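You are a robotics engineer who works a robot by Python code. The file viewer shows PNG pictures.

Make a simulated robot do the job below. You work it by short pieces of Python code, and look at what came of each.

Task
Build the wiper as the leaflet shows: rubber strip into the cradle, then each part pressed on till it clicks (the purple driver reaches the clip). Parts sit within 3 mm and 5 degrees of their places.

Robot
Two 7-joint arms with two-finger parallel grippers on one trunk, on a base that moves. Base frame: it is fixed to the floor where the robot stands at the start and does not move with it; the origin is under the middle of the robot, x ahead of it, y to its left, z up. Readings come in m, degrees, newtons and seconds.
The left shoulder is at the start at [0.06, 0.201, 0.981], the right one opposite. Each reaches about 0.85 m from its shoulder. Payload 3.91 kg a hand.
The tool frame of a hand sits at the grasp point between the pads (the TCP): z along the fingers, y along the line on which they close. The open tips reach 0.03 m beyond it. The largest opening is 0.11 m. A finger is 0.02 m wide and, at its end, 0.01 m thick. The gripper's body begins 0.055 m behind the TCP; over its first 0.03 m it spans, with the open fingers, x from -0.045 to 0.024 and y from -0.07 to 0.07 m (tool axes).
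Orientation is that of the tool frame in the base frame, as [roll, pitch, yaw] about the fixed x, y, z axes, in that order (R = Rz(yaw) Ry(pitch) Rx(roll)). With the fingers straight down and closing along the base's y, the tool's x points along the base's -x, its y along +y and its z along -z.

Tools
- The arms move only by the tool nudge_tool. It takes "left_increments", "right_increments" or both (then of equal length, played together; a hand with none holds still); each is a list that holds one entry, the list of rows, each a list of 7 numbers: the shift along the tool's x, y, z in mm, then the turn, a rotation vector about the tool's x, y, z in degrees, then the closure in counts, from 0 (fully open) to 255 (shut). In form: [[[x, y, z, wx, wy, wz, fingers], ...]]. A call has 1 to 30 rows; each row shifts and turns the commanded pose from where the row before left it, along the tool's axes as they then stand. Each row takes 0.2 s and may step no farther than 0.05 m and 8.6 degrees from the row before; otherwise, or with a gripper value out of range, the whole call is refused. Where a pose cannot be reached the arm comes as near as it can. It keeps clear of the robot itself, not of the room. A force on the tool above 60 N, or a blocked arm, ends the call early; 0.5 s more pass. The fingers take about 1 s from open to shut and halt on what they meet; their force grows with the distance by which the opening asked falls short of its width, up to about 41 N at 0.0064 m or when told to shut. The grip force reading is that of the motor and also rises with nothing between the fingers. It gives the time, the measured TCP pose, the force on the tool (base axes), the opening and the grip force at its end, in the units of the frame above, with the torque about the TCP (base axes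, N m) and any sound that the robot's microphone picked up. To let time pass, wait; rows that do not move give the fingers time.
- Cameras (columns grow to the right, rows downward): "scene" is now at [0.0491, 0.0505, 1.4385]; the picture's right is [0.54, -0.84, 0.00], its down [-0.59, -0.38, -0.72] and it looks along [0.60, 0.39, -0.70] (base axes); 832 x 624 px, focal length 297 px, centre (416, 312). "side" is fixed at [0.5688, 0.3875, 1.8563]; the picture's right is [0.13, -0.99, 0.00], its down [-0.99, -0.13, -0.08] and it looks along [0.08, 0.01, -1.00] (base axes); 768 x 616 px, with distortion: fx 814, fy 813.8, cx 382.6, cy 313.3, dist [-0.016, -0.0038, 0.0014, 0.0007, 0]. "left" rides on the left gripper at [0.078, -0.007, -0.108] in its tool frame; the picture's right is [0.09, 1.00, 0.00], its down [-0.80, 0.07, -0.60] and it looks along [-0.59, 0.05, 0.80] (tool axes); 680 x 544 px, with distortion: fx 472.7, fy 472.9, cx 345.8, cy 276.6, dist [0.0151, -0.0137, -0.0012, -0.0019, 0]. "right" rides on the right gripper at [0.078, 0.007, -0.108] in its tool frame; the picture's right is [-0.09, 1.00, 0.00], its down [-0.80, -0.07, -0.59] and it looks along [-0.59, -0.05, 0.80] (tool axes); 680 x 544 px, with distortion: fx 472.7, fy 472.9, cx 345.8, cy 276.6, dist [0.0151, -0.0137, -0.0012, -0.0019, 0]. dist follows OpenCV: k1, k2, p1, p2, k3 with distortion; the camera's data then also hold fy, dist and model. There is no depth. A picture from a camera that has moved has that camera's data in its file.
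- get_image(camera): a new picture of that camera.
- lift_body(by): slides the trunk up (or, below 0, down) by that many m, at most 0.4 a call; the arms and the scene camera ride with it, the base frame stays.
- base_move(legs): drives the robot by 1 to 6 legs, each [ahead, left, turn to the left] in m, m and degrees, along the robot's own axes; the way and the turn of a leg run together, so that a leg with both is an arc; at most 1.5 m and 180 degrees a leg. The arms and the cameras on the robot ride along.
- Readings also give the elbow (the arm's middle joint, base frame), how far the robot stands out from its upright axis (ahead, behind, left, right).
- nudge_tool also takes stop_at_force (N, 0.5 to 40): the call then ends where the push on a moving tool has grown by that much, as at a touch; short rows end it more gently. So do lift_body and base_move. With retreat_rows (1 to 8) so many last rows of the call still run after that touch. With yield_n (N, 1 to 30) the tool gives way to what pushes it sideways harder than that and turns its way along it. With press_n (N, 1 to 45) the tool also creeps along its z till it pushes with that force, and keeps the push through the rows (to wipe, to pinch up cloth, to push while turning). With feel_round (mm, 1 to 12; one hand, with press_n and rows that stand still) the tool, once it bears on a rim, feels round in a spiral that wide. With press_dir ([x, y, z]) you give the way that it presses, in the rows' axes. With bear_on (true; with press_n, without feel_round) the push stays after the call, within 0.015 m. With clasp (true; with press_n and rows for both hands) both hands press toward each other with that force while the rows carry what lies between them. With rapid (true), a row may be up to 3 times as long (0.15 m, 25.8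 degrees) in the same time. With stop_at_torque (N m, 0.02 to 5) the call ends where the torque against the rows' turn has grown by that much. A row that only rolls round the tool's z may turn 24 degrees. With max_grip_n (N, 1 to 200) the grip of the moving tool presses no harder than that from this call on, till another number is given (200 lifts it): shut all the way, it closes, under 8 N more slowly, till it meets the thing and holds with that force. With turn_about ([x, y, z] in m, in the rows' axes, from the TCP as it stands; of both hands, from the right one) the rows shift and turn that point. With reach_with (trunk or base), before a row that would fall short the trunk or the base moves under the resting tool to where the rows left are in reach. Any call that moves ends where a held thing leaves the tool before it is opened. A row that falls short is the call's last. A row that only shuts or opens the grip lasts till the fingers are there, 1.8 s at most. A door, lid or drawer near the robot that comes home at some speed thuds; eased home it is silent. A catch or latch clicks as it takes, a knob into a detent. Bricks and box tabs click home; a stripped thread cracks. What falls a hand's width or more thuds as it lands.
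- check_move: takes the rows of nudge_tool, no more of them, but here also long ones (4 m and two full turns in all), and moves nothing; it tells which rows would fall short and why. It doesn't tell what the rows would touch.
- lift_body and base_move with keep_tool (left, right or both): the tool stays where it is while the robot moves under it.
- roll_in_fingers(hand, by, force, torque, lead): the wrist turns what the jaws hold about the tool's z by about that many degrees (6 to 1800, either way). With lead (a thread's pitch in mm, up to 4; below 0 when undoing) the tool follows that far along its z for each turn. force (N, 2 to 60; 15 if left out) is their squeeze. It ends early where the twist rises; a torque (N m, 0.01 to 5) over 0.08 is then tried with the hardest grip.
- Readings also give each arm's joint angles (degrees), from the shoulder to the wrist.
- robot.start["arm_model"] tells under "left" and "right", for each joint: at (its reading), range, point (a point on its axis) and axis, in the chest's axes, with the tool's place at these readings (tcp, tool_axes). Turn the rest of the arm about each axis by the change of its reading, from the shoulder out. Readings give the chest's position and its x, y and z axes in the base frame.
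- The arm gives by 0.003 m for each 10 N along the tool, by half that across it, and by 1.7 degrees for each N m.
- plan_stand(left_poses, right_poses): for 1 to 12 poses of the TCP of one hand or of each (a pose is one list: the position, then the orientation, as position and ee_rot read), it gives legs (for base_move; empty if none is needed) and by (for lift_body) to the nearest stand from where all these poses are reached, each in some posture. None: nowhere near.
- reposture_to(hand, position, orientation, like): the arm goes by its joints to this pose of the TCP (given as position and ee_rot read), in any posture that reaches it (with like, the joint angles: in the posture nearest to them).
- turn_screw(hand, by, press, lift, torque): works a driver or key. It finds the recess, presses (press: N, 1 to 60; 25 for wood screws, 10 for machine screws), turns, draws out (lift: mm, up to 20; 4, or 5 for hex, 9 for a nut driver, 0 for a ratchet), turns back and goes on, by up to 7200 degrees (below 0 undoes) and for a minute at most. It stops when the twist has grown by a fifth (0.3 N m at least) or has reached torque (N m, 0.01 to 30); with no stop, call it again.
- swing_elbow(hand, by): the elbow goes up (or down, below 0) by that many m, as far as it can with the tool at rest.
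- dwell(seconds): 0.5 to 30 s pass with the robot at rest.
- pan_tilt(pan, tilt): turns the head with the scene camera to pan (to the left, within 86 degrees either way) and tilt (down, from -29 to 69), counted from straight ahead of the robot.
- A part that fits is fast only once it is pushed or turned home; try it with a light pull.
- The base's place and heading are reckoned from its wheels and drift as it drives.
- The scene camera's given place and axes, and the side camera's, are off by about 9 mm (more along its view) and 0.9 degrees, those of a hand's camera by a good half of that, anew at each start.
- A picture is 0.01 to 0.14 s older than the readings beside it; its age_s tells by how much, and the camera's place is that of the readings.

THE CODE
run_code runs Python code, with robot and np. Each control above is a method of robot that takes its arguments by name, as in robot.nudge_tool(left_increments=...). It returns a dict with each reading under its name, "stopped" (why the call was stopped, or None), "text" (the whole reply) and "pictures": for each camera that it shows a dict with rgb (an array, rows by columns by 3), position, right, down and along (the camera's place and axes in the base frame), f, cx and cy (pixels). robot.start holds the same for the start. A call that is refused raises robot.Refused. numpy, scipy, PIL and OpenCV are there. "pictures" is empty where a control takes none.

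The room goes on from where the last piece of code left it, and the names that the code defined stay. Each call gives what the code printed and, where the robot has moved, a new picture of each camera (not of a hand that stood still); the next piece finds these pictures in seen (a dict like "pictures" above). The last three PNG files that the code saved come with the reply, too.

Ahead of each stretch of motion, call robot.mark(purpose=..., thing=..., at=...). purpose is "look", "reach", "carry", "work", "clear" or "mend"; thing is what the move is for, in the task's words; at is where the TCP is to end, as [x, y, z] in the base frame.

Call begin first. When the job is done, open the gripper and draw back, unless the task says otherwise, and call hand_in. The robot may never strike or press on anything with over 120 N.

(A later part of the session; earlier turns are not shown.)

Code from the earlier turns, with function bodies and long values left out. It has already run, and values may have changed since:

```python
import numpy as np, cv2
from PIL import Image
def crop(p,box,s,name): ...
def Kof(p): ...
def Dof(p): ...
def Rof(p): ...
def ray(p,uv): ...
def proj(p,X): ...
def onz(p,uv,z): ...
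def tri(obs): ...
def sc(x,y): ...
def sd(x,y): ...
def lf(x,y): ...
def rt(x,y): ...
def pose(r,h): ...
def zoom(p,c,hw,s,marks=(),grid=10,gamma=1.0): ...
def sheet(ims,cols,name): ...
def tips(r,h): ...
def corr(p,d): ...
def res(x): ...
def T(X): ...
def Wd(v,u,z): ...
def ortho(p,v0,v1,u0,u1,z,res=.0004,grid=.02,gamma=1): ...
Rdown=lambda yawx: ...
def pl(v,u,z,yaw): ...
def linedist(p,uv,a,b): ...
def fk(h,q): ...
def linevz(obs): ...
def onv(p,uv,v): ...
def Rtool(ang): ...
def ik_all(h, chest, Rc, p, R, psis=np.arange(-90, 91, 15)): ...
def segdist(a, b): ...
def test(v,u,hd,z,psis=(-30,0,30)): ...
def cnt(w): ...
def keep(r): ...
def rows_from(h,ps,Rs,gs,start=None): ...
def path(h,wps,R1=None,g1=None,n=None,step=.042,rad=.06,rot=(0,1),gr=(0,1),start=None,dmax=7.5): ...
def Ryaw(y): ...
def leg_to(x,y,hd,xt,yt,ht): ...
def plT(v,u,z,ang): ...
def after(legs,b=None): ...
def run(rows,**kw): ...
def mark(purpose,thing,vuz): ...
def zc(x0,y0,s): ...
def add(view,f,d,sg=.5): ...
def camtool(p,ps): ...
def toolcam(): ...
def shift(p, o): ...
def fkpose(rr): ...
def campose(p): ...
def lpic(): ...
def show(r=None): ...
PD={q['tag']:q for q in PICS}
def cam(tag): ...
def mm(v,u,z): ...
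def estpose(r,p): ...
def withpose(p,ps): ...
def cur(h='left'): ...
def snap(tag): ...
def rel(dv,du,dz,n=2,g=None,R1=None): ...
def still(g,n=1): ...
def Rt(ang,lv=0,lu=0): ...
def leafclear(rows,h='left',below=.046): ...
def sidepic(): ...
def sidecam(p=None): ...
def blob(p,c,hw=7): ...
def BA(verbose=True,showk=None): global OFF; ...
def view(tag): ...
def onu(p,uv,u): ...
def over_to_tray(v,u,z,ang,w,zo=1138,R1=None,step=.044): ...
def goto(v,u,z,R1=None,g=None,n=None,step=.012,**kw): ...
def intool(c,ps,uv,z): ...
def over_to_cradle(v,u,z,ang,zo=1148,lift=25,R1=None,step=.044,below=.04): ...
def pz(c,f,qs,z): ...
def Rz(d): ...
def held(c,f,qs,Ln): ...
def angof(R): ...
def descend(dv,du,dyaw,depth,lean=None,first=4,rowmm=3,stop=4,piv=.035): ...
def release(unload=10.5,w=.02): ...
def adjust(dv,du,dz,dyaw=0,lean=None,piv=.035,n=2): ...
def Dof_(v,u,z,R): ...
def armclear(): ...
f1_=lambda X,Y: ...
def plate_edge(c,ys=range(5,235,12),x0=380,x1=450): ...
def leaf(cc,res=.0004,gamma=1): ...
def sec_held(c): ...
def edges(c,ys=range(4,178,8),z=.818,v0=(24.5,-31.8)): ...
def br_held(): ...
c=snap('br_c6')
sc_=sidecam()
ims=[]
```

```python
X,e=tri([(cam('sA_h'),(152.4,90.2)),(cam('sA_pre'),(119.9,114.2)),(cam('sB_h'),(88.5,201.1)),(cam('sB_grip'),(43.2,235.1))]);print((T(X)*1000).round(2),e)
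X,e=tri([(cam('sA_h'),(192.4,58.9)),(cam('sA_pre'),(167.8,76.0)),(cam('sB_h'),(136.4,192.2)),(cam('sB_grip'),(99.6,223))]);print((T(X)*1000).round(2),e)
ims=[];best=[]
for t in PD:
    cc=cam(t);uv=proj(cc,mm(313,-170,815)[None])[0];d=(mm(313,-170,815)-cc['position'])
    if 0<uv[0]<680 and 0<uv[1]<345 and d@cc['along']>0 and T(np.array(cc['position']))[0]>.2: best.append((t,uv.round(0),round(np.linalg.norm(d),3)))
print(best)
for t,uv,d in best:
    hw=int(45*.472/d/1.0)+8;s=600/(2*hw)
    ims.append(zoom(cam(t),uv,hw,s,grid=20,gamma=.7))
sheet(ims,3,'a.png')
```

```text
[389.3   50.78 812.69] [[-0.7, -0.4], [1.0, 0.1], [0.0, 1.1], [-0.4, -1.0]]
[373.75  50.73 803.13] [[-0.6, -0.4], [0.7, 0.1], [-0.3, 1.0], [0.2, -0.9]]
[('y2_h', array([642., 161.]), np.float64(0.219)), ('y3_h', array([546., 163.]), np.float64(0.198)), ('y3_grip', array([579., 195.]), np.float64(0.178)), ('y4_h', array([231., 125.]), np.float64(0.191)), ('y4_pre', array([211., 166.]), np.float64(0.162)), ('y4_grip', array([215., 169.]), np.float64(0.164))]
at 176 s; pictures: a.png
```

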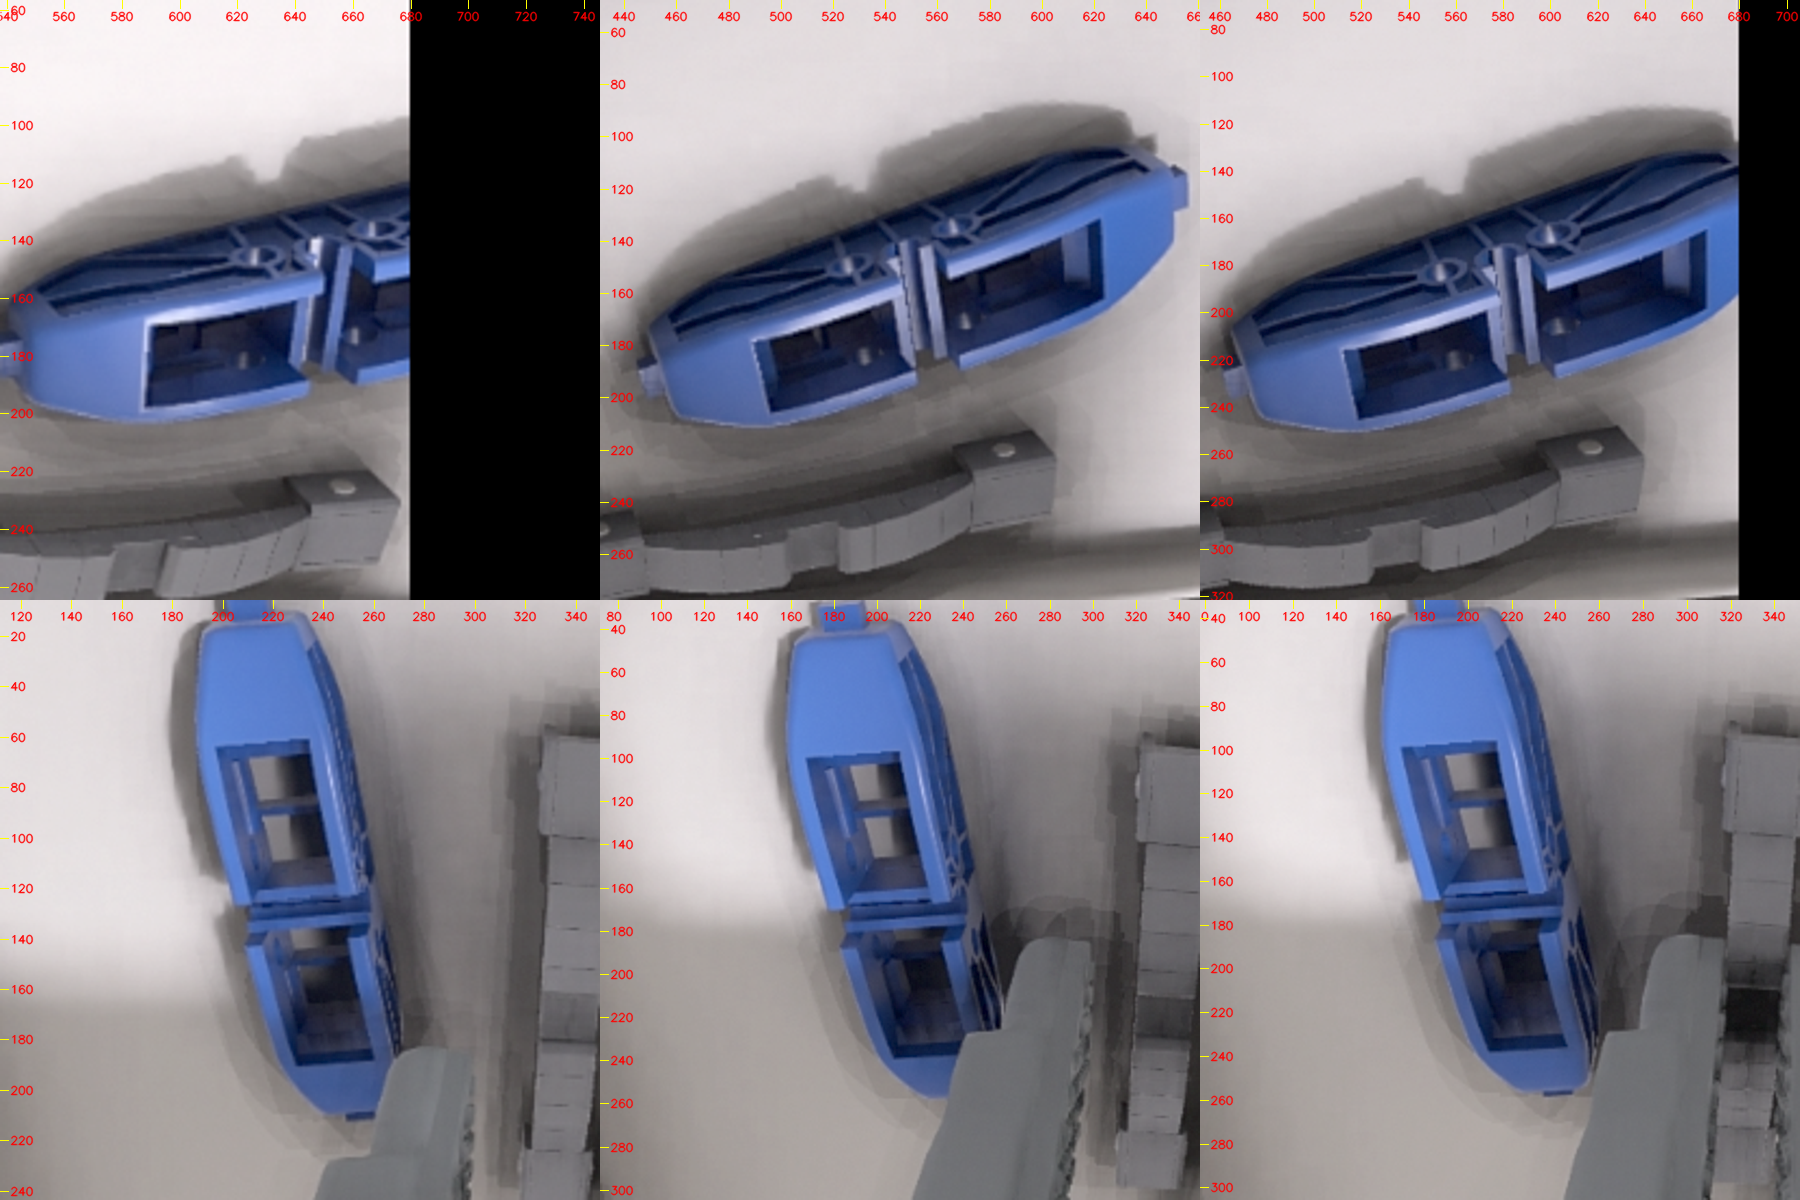

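```python
Image.fromarray(zoom(cam('y3_h'),(550,160),(115,70),7,grid=10,gamma=.6)).save('a.png')
sheet([zoom(cam('y4_h'),(230,110),(50,110),6,grid=10,gamma=.6),zoom(cam('y4_grip'),(210,145),(60,120),5.5,grid=10,gamma=.6)],2,'b.png')
```

```text
at 176 s; pictures: a.png, b.png
```

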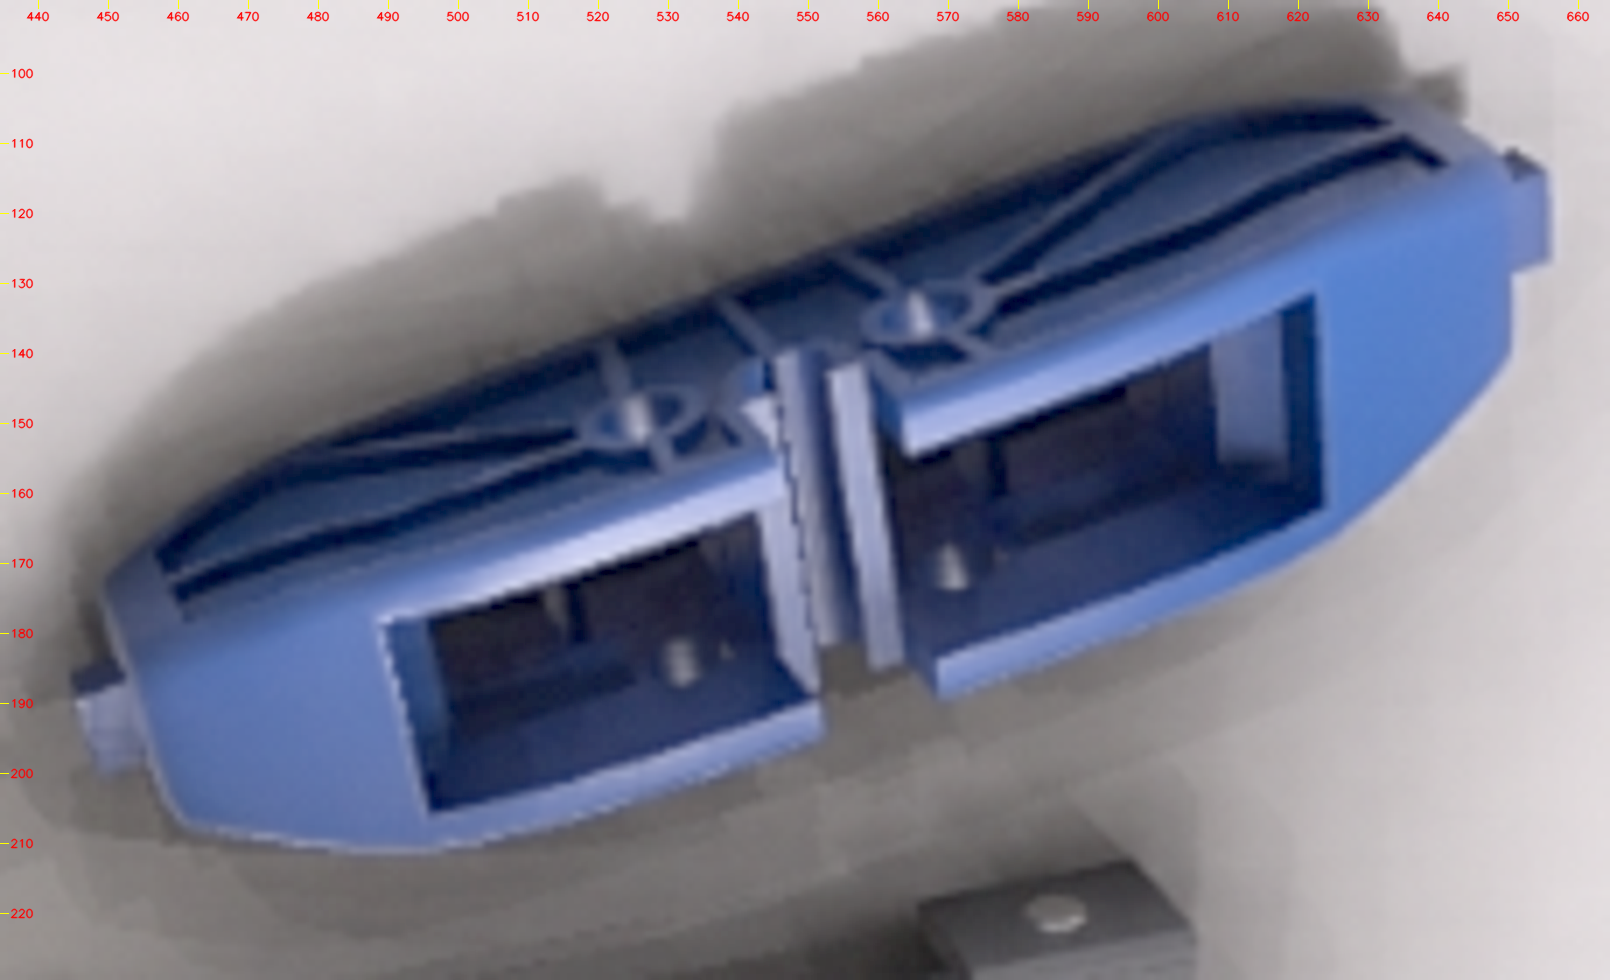

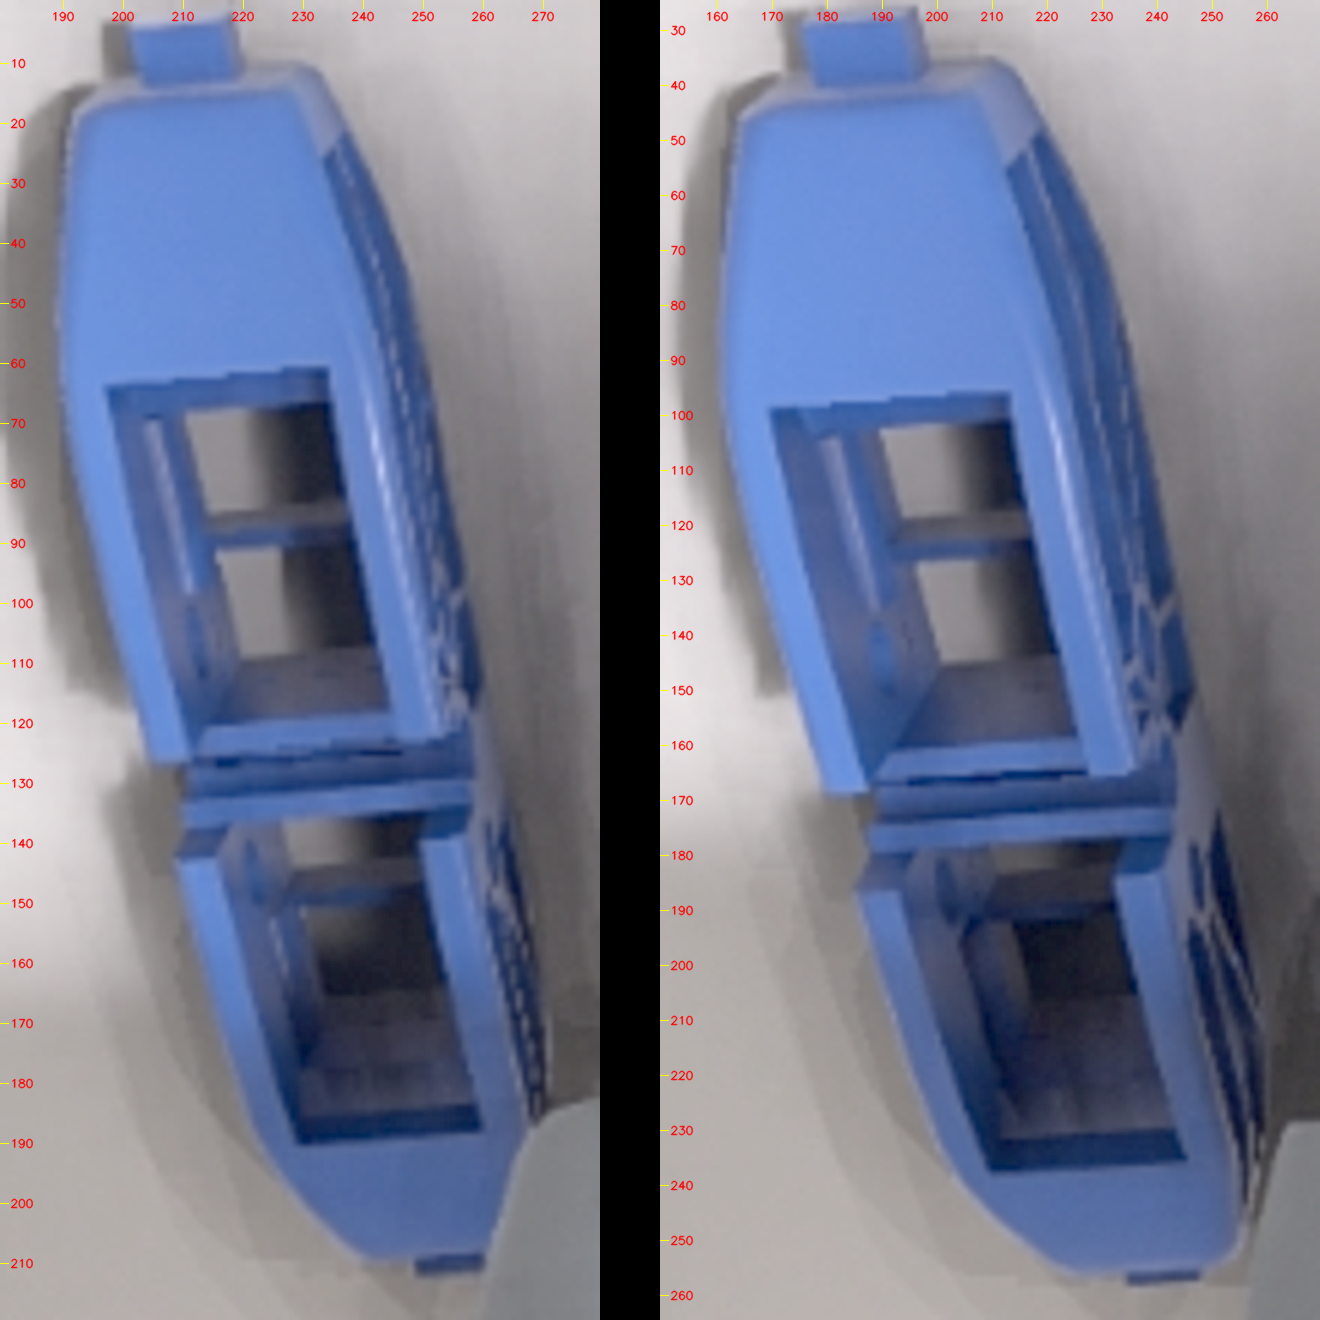

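```python
fa=zc(435,90,7);fb=zc(180,0,6);fc0=zc(150,25,5.5);fc=lambda X,Y:fc0(X-660,Y)
ca,cb,cc_=cam('y3_h'),cam('y4_h'),cam('y4_grip')
FE={'A1':((1315,291),(104,386),(768,408)),'A2':((1326,505),(329,366),(1010,391)),'B1':((385,622),(297,1146),(990,1174)),'B2':((428,815),(483,1132),(1189,1161)),
'sA1':((910,457),(190,762),(868,792)),'sA2':((935,660),(398,742),(1089,776)),'sB1':((783,497),(213,858),(896,888)),'sB2':((818,700),(421,840),(1114,876)),
'tA1':((1548,172),(130,25),(800,25)),'tA2':((1551,262),(232,15),(917,15)),'tB1':((75,700),(415,1276),(1126,1286)),'tB2':((100,772),(485,1271),(1200,1282))}
AD={}
for k_,(a_,b_,c__) in FE.items():
    X,e=tri([(ca,fa(*a_)),(cb,fb(*b_)),(cc_,fc(*c__))]);AD[k_]=T(X)*1000;print(k_,AD[k_].round(2),e)
mA=(AD['A1']+AD['A2'])/2;mB=(AD['B1']+AD['B2'])/2;ax_=(mB-mA)[:2]/np.linalg.norm((mB-mA)[:2]);ce=(mA+mB)/2;print('centre',ce.round(2),'slope',np.degrees(np.arctan2(ax_[0],ax_[1])))
for k_ in AD: d=AD[k_][:2]-ce[:2];print(k_,round(d@ax_,2),round(d@[ax_[1],-ax_[0]],2),round(AD[k_][2],2))
```

```text
A1 [ 325.16 -191.73  821.9 ] [[-0.6, 0.6], [-1.5, -2.0], [1.0, 1.6]]
A2 [ 313.29 -195.25  821.63] [[-0.9, 0.9], [-1.6, -2.2], [0.8, 1.3]]
B1 [ 311.91 -147.16  821.85] [[-0.7, 0.9], [-1.3, -1.7], [0.7, 1.1]]
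B2 [ 300.07 -150.52  821.77] [[-0.6, 0.7], [-0.9, -1.9], [0.4, 1.3]]
sA1 [ 319.35 -172.31  823.84] [[-0.6, 0.6], [-1.2, -2.1], [0.8, 1.7]]
sA2 [ 307.59 -175.78  823.53] [[-0.6, 0.7], [-1.3, -2.0], [0.8, 1.5]]
sB1 [ 317.76 -166.46  823.45] [[-0.4, 0.3], [-1.0, -1.9], [0.8, 1.8]]
sB2 [ 305.79 -170.01  823.46] [[-0.7, 0.8], [-1.4, -1.9], [0.8, 1.3]]
tA1 [ 326.14 -207.85  812.01] [[-0.6, 0.7], [-1.6, -1.8], [1.1, 1.3]]
tA2 [ 320.83 -209.53  811.48] [[-1.4, 1.3], [-1.5, -2.3], [0.1, 0.9]]
tB1 [ 304.04 -132.96  811.92] [[-0.4, 0.5], [-0.9, -1.4], [0.6, 1.1]]
tB2 [ 299.21 -134.44  812.01] [[-0.6, 0.8], [-0.9, -1.5], [0.4, 1.0]]
centre [ 312.61 -171.16  821.79] slope -16.50797434704038
A1 -23.29 6.19 821.9
A2 -23.28 -6.19 821.63
B1 23.21 6.15 821.85
B2 23.36 -6.15 821.77
sA1 -3.02 6.14 823.84
sA2 -3.0 -6.12 823.53
sB1 3.05 6.28 823.45
sB2 3.04 -6.21 823.46
tA1 -39.01 2.55 812.01
tA2 -39.12 -3.02 811.48
tB1 39.06 2.64 811.92
tB2 39.02 -2.41 812.01
at 176 s; pictures: none, as the robot has not moved
```

```python
mark('clear','bridge',(-.0035,.004,.925))
release(9.3,w=.032)
q=T(cur()[0])*1000
rows=path('left',[mm(q[0],q[1],930),mm(95,-15,1138),mm(330,-55,1138),mm(312.6,-171.2,925),mm(312.6,-171.2,874)],Rt(-73.5),cnt(.036),rad=[.08,.08,.08,.03],step=.044,rot=(.12,.8),gr=(.1,.7))
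lc=leafclear(rows,below=.031);print(len(rows),lc);r=robot.check_move(left_increments=[rows]);print(r['text'])
if r['text'].startswith('every') and lc>.03:
    mark('reach','blue adapter',(.3126,-.1712,.844))
    run(rows);armclear()
    c=snap('ad_h')
    Image.fromarray(ortho(c,.285,.34,-.225,-.12,.8218,res=.0001,grid=.01,gamma=.6)).save('a.png')
    Image.fromarray(ortho(sidecam(),-.045,.04,-.215,.22,.860,res=.00025,grid=.01,gamma=.8)).save('b.png')
```

```text
t 177.0 vuz [ -2.67   4.04 887.27] ang -89.82 lean -0.27 -0.02 F [ 0.2 -0.6  0.3] M [-0.01  0.02  0.03] w 0.0321 gf 0.1 elb [ 0.174 -0.148  1.304] q [89, 37, -32, 85, 36, 48, -49] cz 1.1192 stopped None
20 0.045
every row is in reach
t 182.0 vuz [ 311.96 -172.14  874.92] ang -73.68 lean 0.04 0.34 F [ 0.3 -0.2 -0.4] M [0.02 0.01 0.03] w 0.0351 gf 0.0 elb [ 0.267 -0.233  1.381] q [45, 22, -18, 128, -14, 13, 54] cz 1.1203 stopped None
upper 0.163 fore 0.113 psi 3 D 0.285
at 182 s; pictures: scene, left, side, a.png, b.png
```

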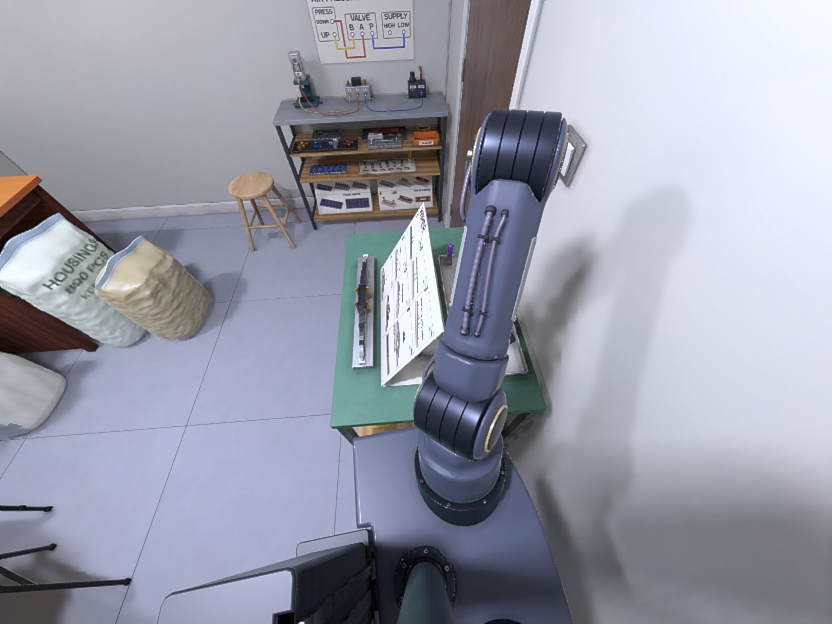

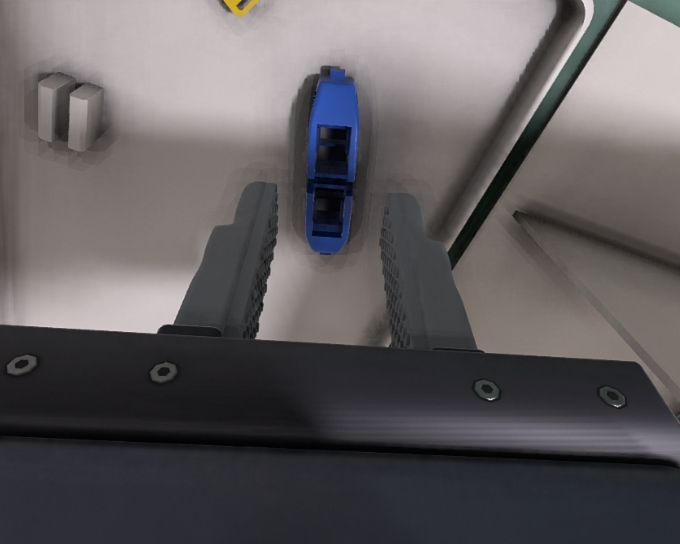

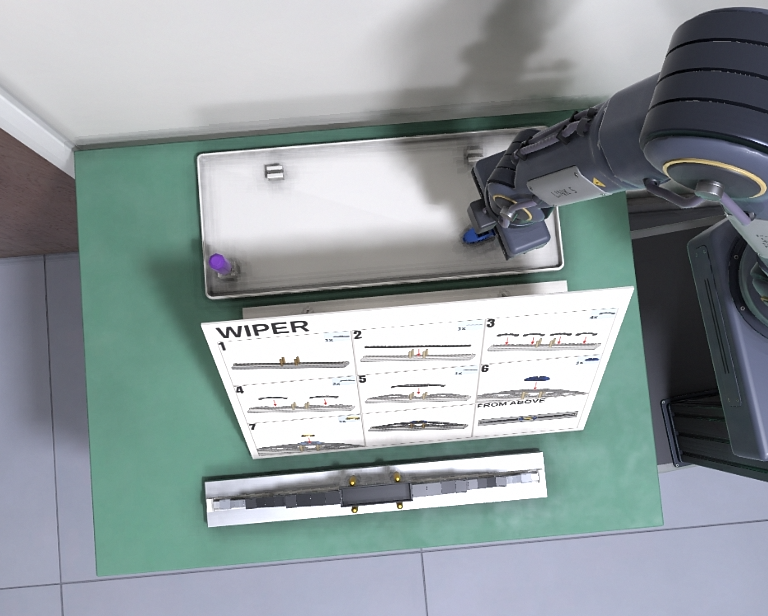

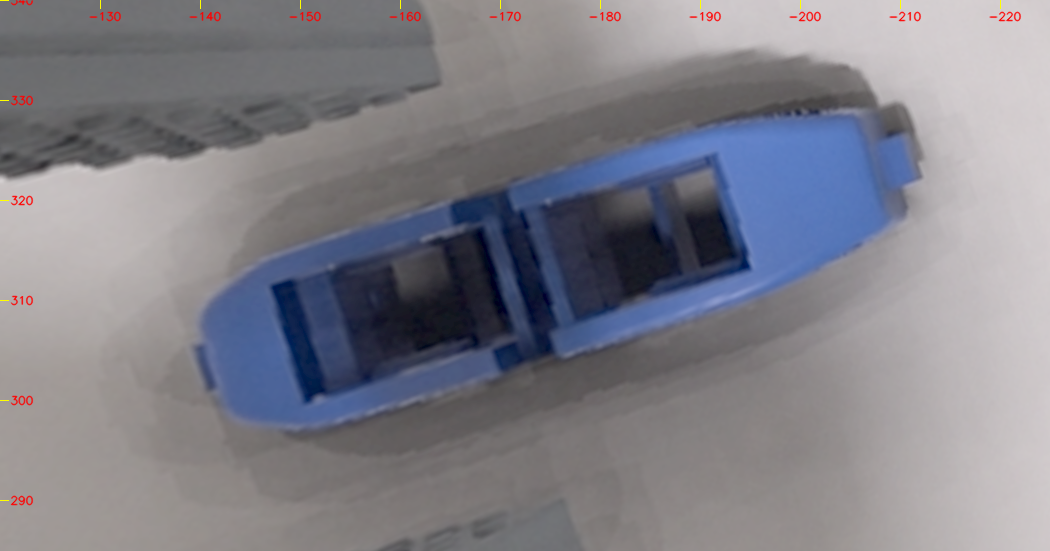

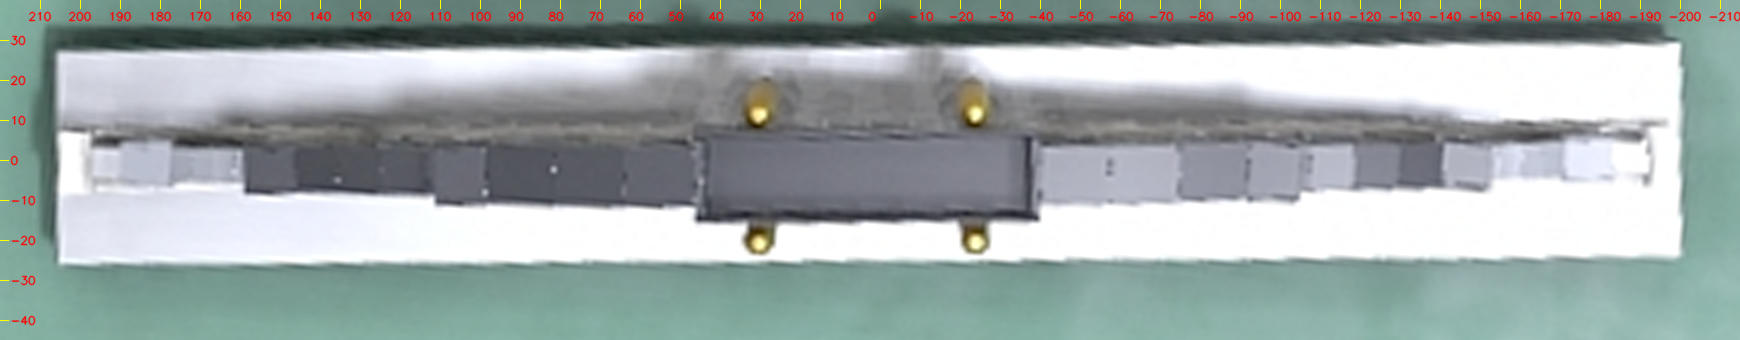

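```python
r=descend(.1,.5,.15,30.3,first=10,rowmm=5)
if not r['stopped']:
    run(still(255,1))
c=snap('ad_grip')
Image.fromarray(zoom(c,(335,200),(75,130),5,grid=20,gamma=.55)).save('a.png')
```

```text
t 183.8 vuz [ 312.66 -170.2   843.74] ang -73.65 lean -0.04 0.29 F [-0.3  0.7  0.2] M [-0.03  0.01  0.02] w 0.0351 gf 0.1 elb [ 0.288 -0.209  1.359] q [47, 28, -17, 127, -13, 8, 53] cz 1.1203 stopped None
t 184.8 vuz [ 311.98 -170.32  842.94] ang -73.10 lean -0.07 0.28 F [ 1.1 -0.1  0.4] M [ 0.03 -0.01  0.01] w 0.0172 gf 41.2 elb [ 0.287 -0.209  1.358] q [47, 28, -17, 127, -13, 8, 53] cz 1.1203 stopped None
at 185 s; pictures: scene, left, side, a.png
```

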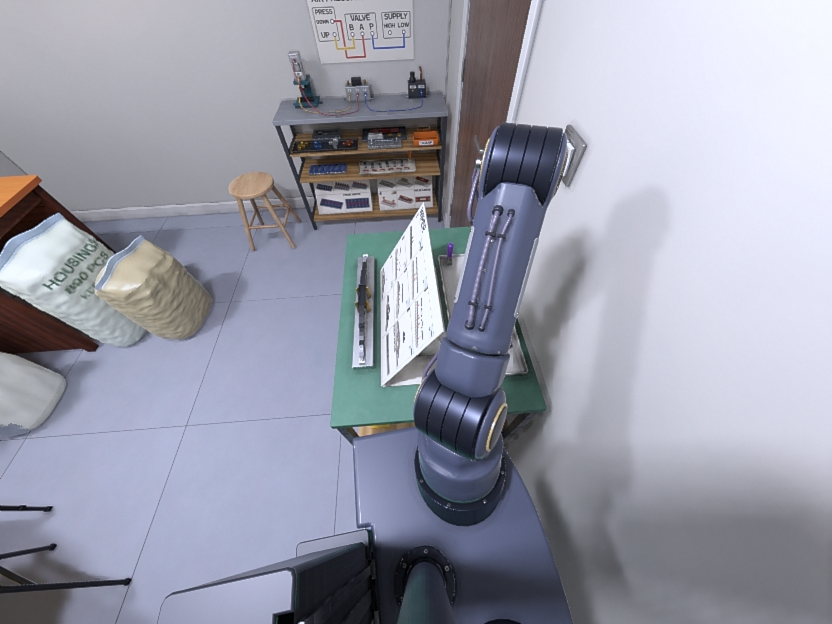

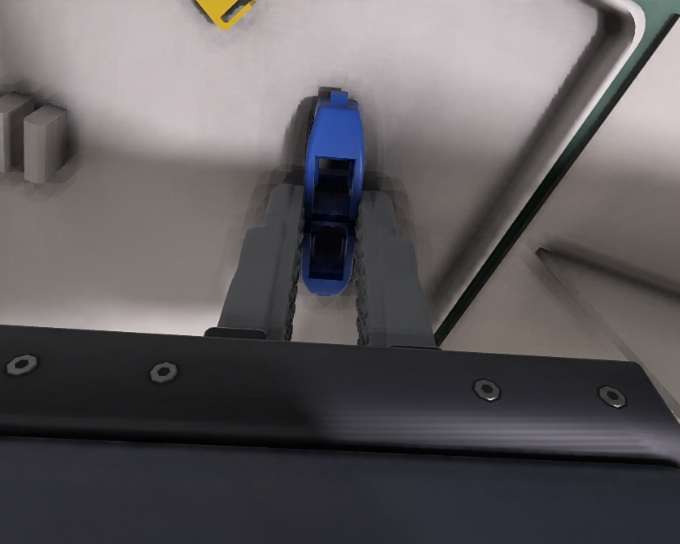

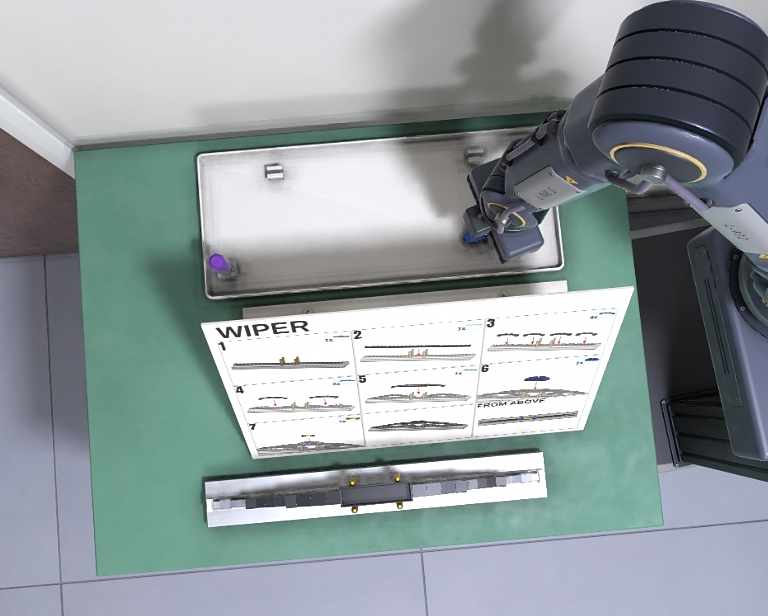

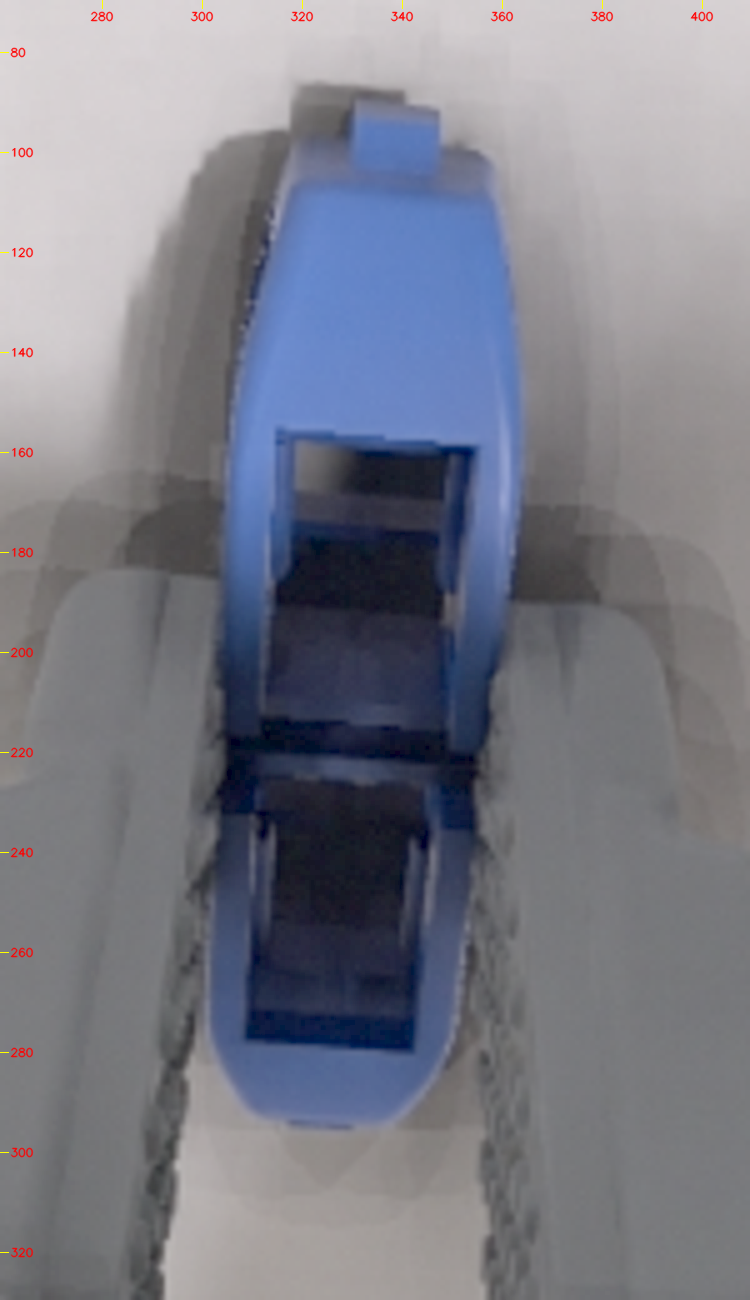

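```python
fA=zc(260,70,5);qa=[(276,428),(477,446),(247,1040),(414,1052)]
cen=held(c,fA,qa,46.57);p,R=cur()
for zz in (cen[2],821.8):
    a=pz(c,fA,qa,zz);Ia=np.array([R.T@(mm(*x)-p)*1000 for x in a]);print('centre in tool',Ia.mean(0).round(2),'skew deg',np.degrees((Ia[:2,1].mean()-Ia[2:,1].mean())/46.6).round(2))
print('tab',[(R.T@(mm(*x)-p)*1000).round(2) for x in pz(c,fA,[(353,115),(440,122)],812)])
q=T(p)*1000
rows=path('left',[mm(q[0],q[1],q[2]+30),mm(335,-60,1150),mm(95,-15,1150),mm(-3.1,4.3,965),mm(-3.1,4.3,912)],Rt(-89.85,-.1,.2),rad=[.012,.08,.08,.04],step=.044,rot=(.18,.85))
lc=leafclear(rows,below=.041);print(len(rows),lc);r=robot.check_move(left_increments=[rows]);print(r['text'])
if r['text'].startswith('every') and lc>.028:
    mark('carry','blue adapter',(-.0033,.004,.899))
    run(rows)
    c=snap('ad_c1')
    Image.fromarray(zoom(c,(335,200),(75,130),5,grid=20,gamma=.55)).save('a.png')
```

```text
held z 820.2 (tool 22.8) centre [ 312.04 -170.6   820.16] near [ 318.86 -192.87  820.16] far [ 305.22 -148.34  820.16] widths 12.2 12.1
centre in tool [ 0.4   0.03 22.77] skew deg -0.12
centre in tool [ 1.37 -0.01 21.13] skew deg -0.12
tab [array([40.  , -2.71, 30.74]), array([40.06,  2.44, 30.73])]
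20 0.044
every row is in reach
t 189.8 vuz [ -1.33   5.75 910.94] ang -90.14 lean 0.16 -0.08 F [-0.4 -0.  -1.2] M [ 0.02  0.01 -0.05] w 0.0172 gf 40.9 elb [ 0.177 -0.155  1.313] q [88, 35, -34, 85, 35, 51, -49] cz 1.119 stopped None
at 190 s; pictures: scene, left, side, a.png
```

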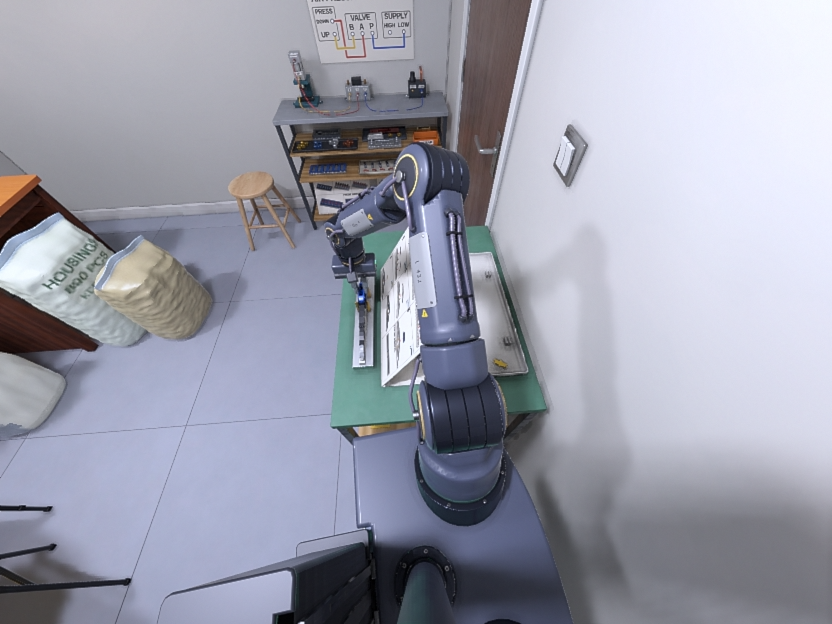

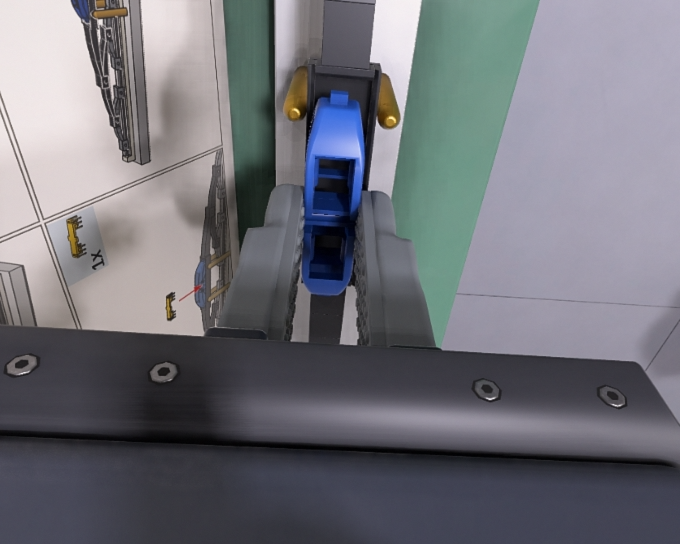

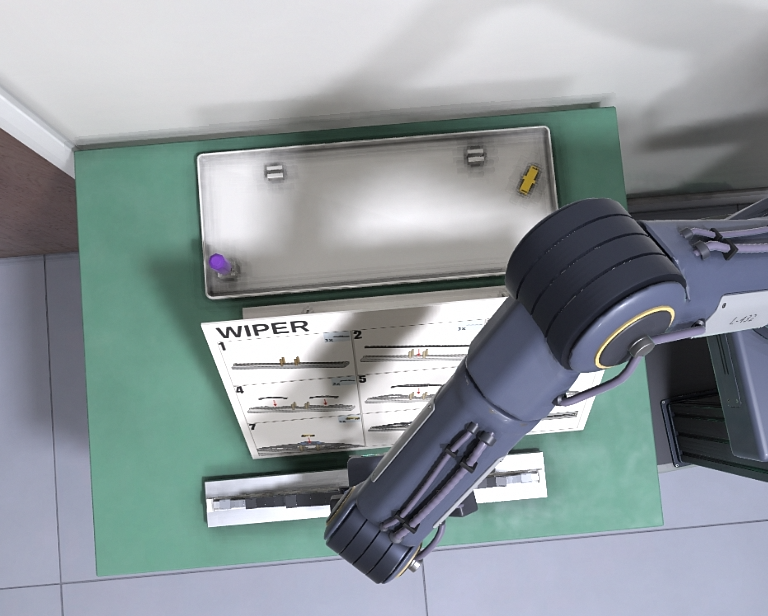

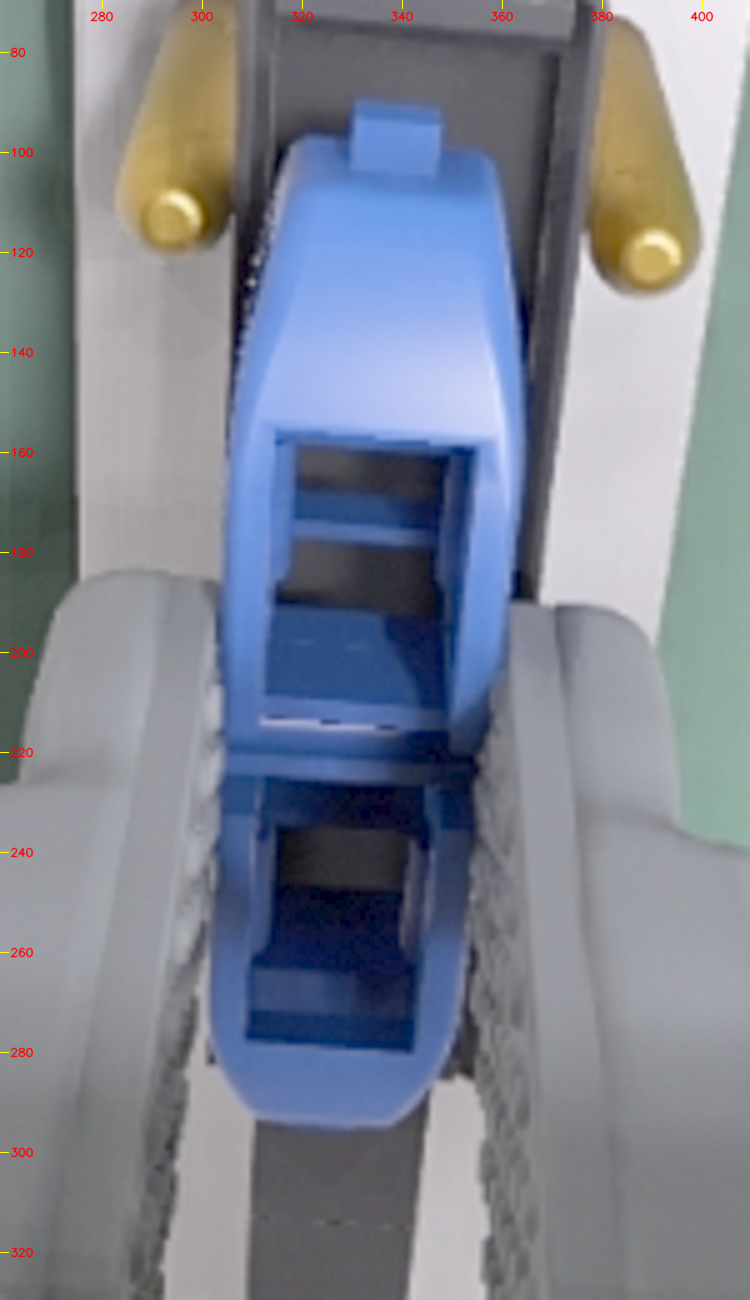

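```python
sheet([zoom(c,(345,80),(50,35),10,grid=10,gamma=.55),zoom(c,(330,290),(50,35),10,grid=10,gamma=.55),zoom(cam('br_c6'),(340,105),(50,35),10,grid=10,gamma=.55),zoom(cam('br_c6'),(325,310),(50,35),10,grid=10,gamma=.55)],2,'a.png')
k=edges(c,ys=list(range(4,70,6))+[140,150,160,170,180])
```

```text
side 0 slope 0.035 at u=-20 v=24.72 rms 0.02
side 1 slope -0.205 at u=-25 v=-30.80 rms 0.03
mid slope -0.085 at u -25: -3.04
at 190 s; pictures: a.png
```

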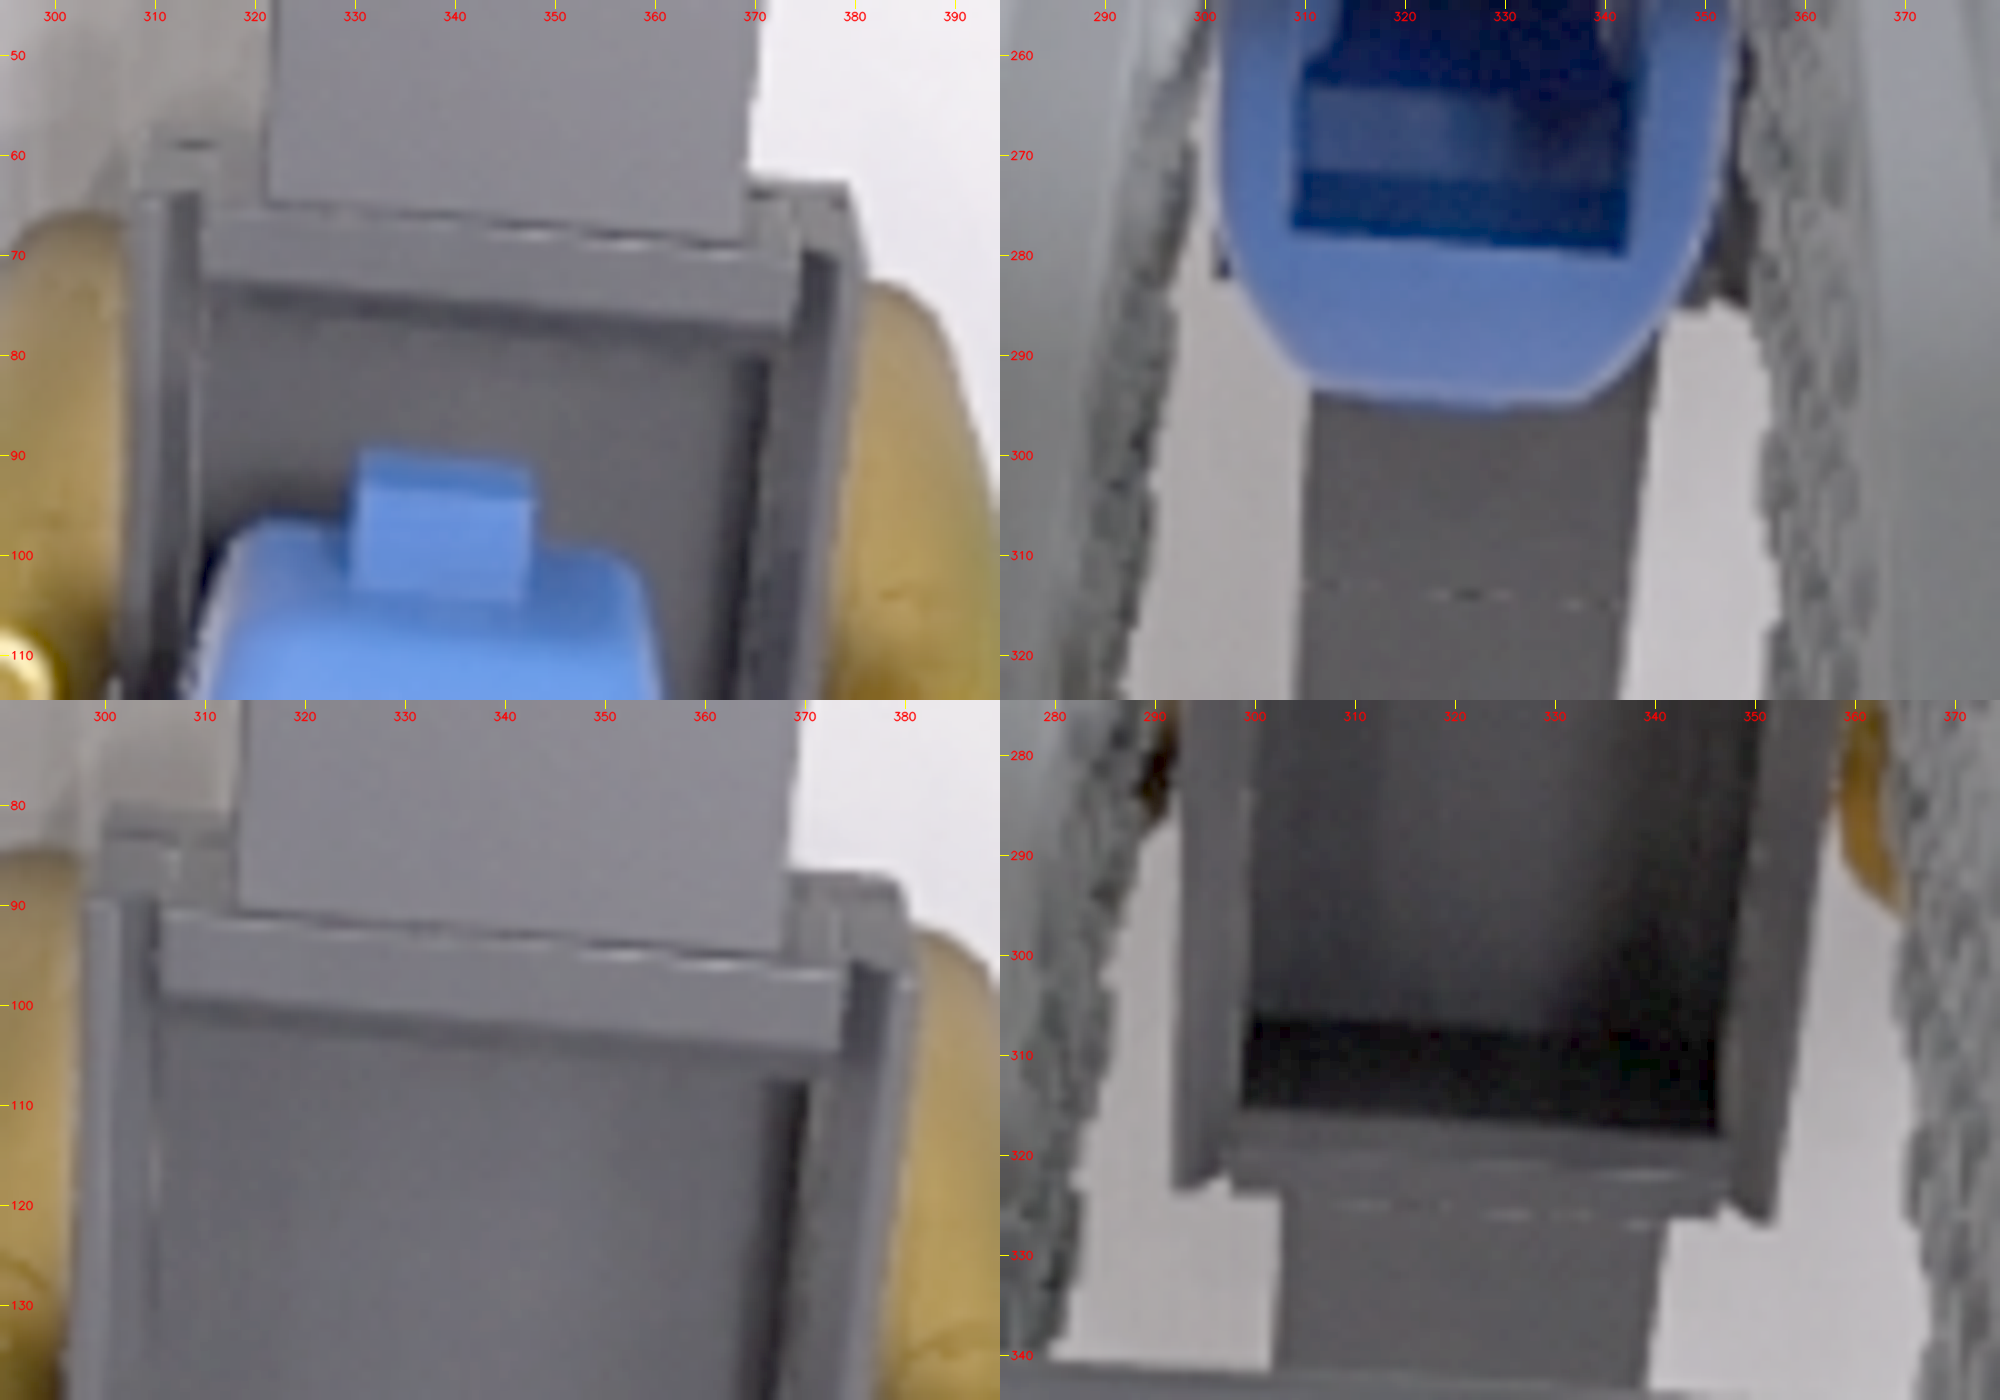

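```python
g1=zc(295,45,10);g2=zc(280,255,10)
for zz in (866,867,868):
    n=pz(c,g1,[(137,192),(868,265)],zz);fa_=pz(c,g2,[(213,280),(765,308)],zz);print(zz,n.round(2).tolist(),fa_.round(2).tolist(),'len',(fa_[:,1].mean()-n[:,1].mean()).round(2),'centre u',((fa_[:,1].mean()+n[:,1].mean())/2).round(2))
print('arm near',pz(c,g1,[(272,200),(745,243)],866).round(2),'arm far',pz(c,g2,[(305,585),(636,607)],865).round(2))
p,R=cur();a=np.array([T(p+R@x/1000)*1000 for x in Ia]);print('adapter opening near',a[:2].mean(0).round(2),'far',a[2:].mean(0).round(2))
print('tab',pz(c,g1,[(358,480),(535,497)],T(p)[2]*1000-31.2).round(2))
```

```text
866 [[8.78, -38.34, 866.0], [-14.27, -38.18, 866.0]] [[8.7, 48.19, 866.0], [-14.72, 47.77, 866.0]] len 86.24 centre u 4.86
867 [[8.73, -38.57, 867.0], [-14.18, -38.42, 867.0]] [[8.66, 47.41, 867.0], [-14.62, 46.99, 867.0]] len 85.69 centre u 4.35
868 [[8.68, -38.8, 868.0], [-14.08, -38.65, 868.0]] [[8.61, 46.63, 868.0], [-14.52, 46.22, 868.0]] len 85.15 centre u 3.85
arm near [[  4.57 -38.47 866.  ]
 [-10.33 -38.5  866.  ]] arm far [[  4.16  65.87 865.  ]
 [-10.72  65.98 865.  ]]
adapter opening near [ -1.28 -18.66 889.96] far [ -1.26  27.35 889.67]
tab [[  1.31 -34.16 879.74]
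 [ -3.95 -34.13 879.74]]
at 190 s; pictures: none, as the robot has not moved
```

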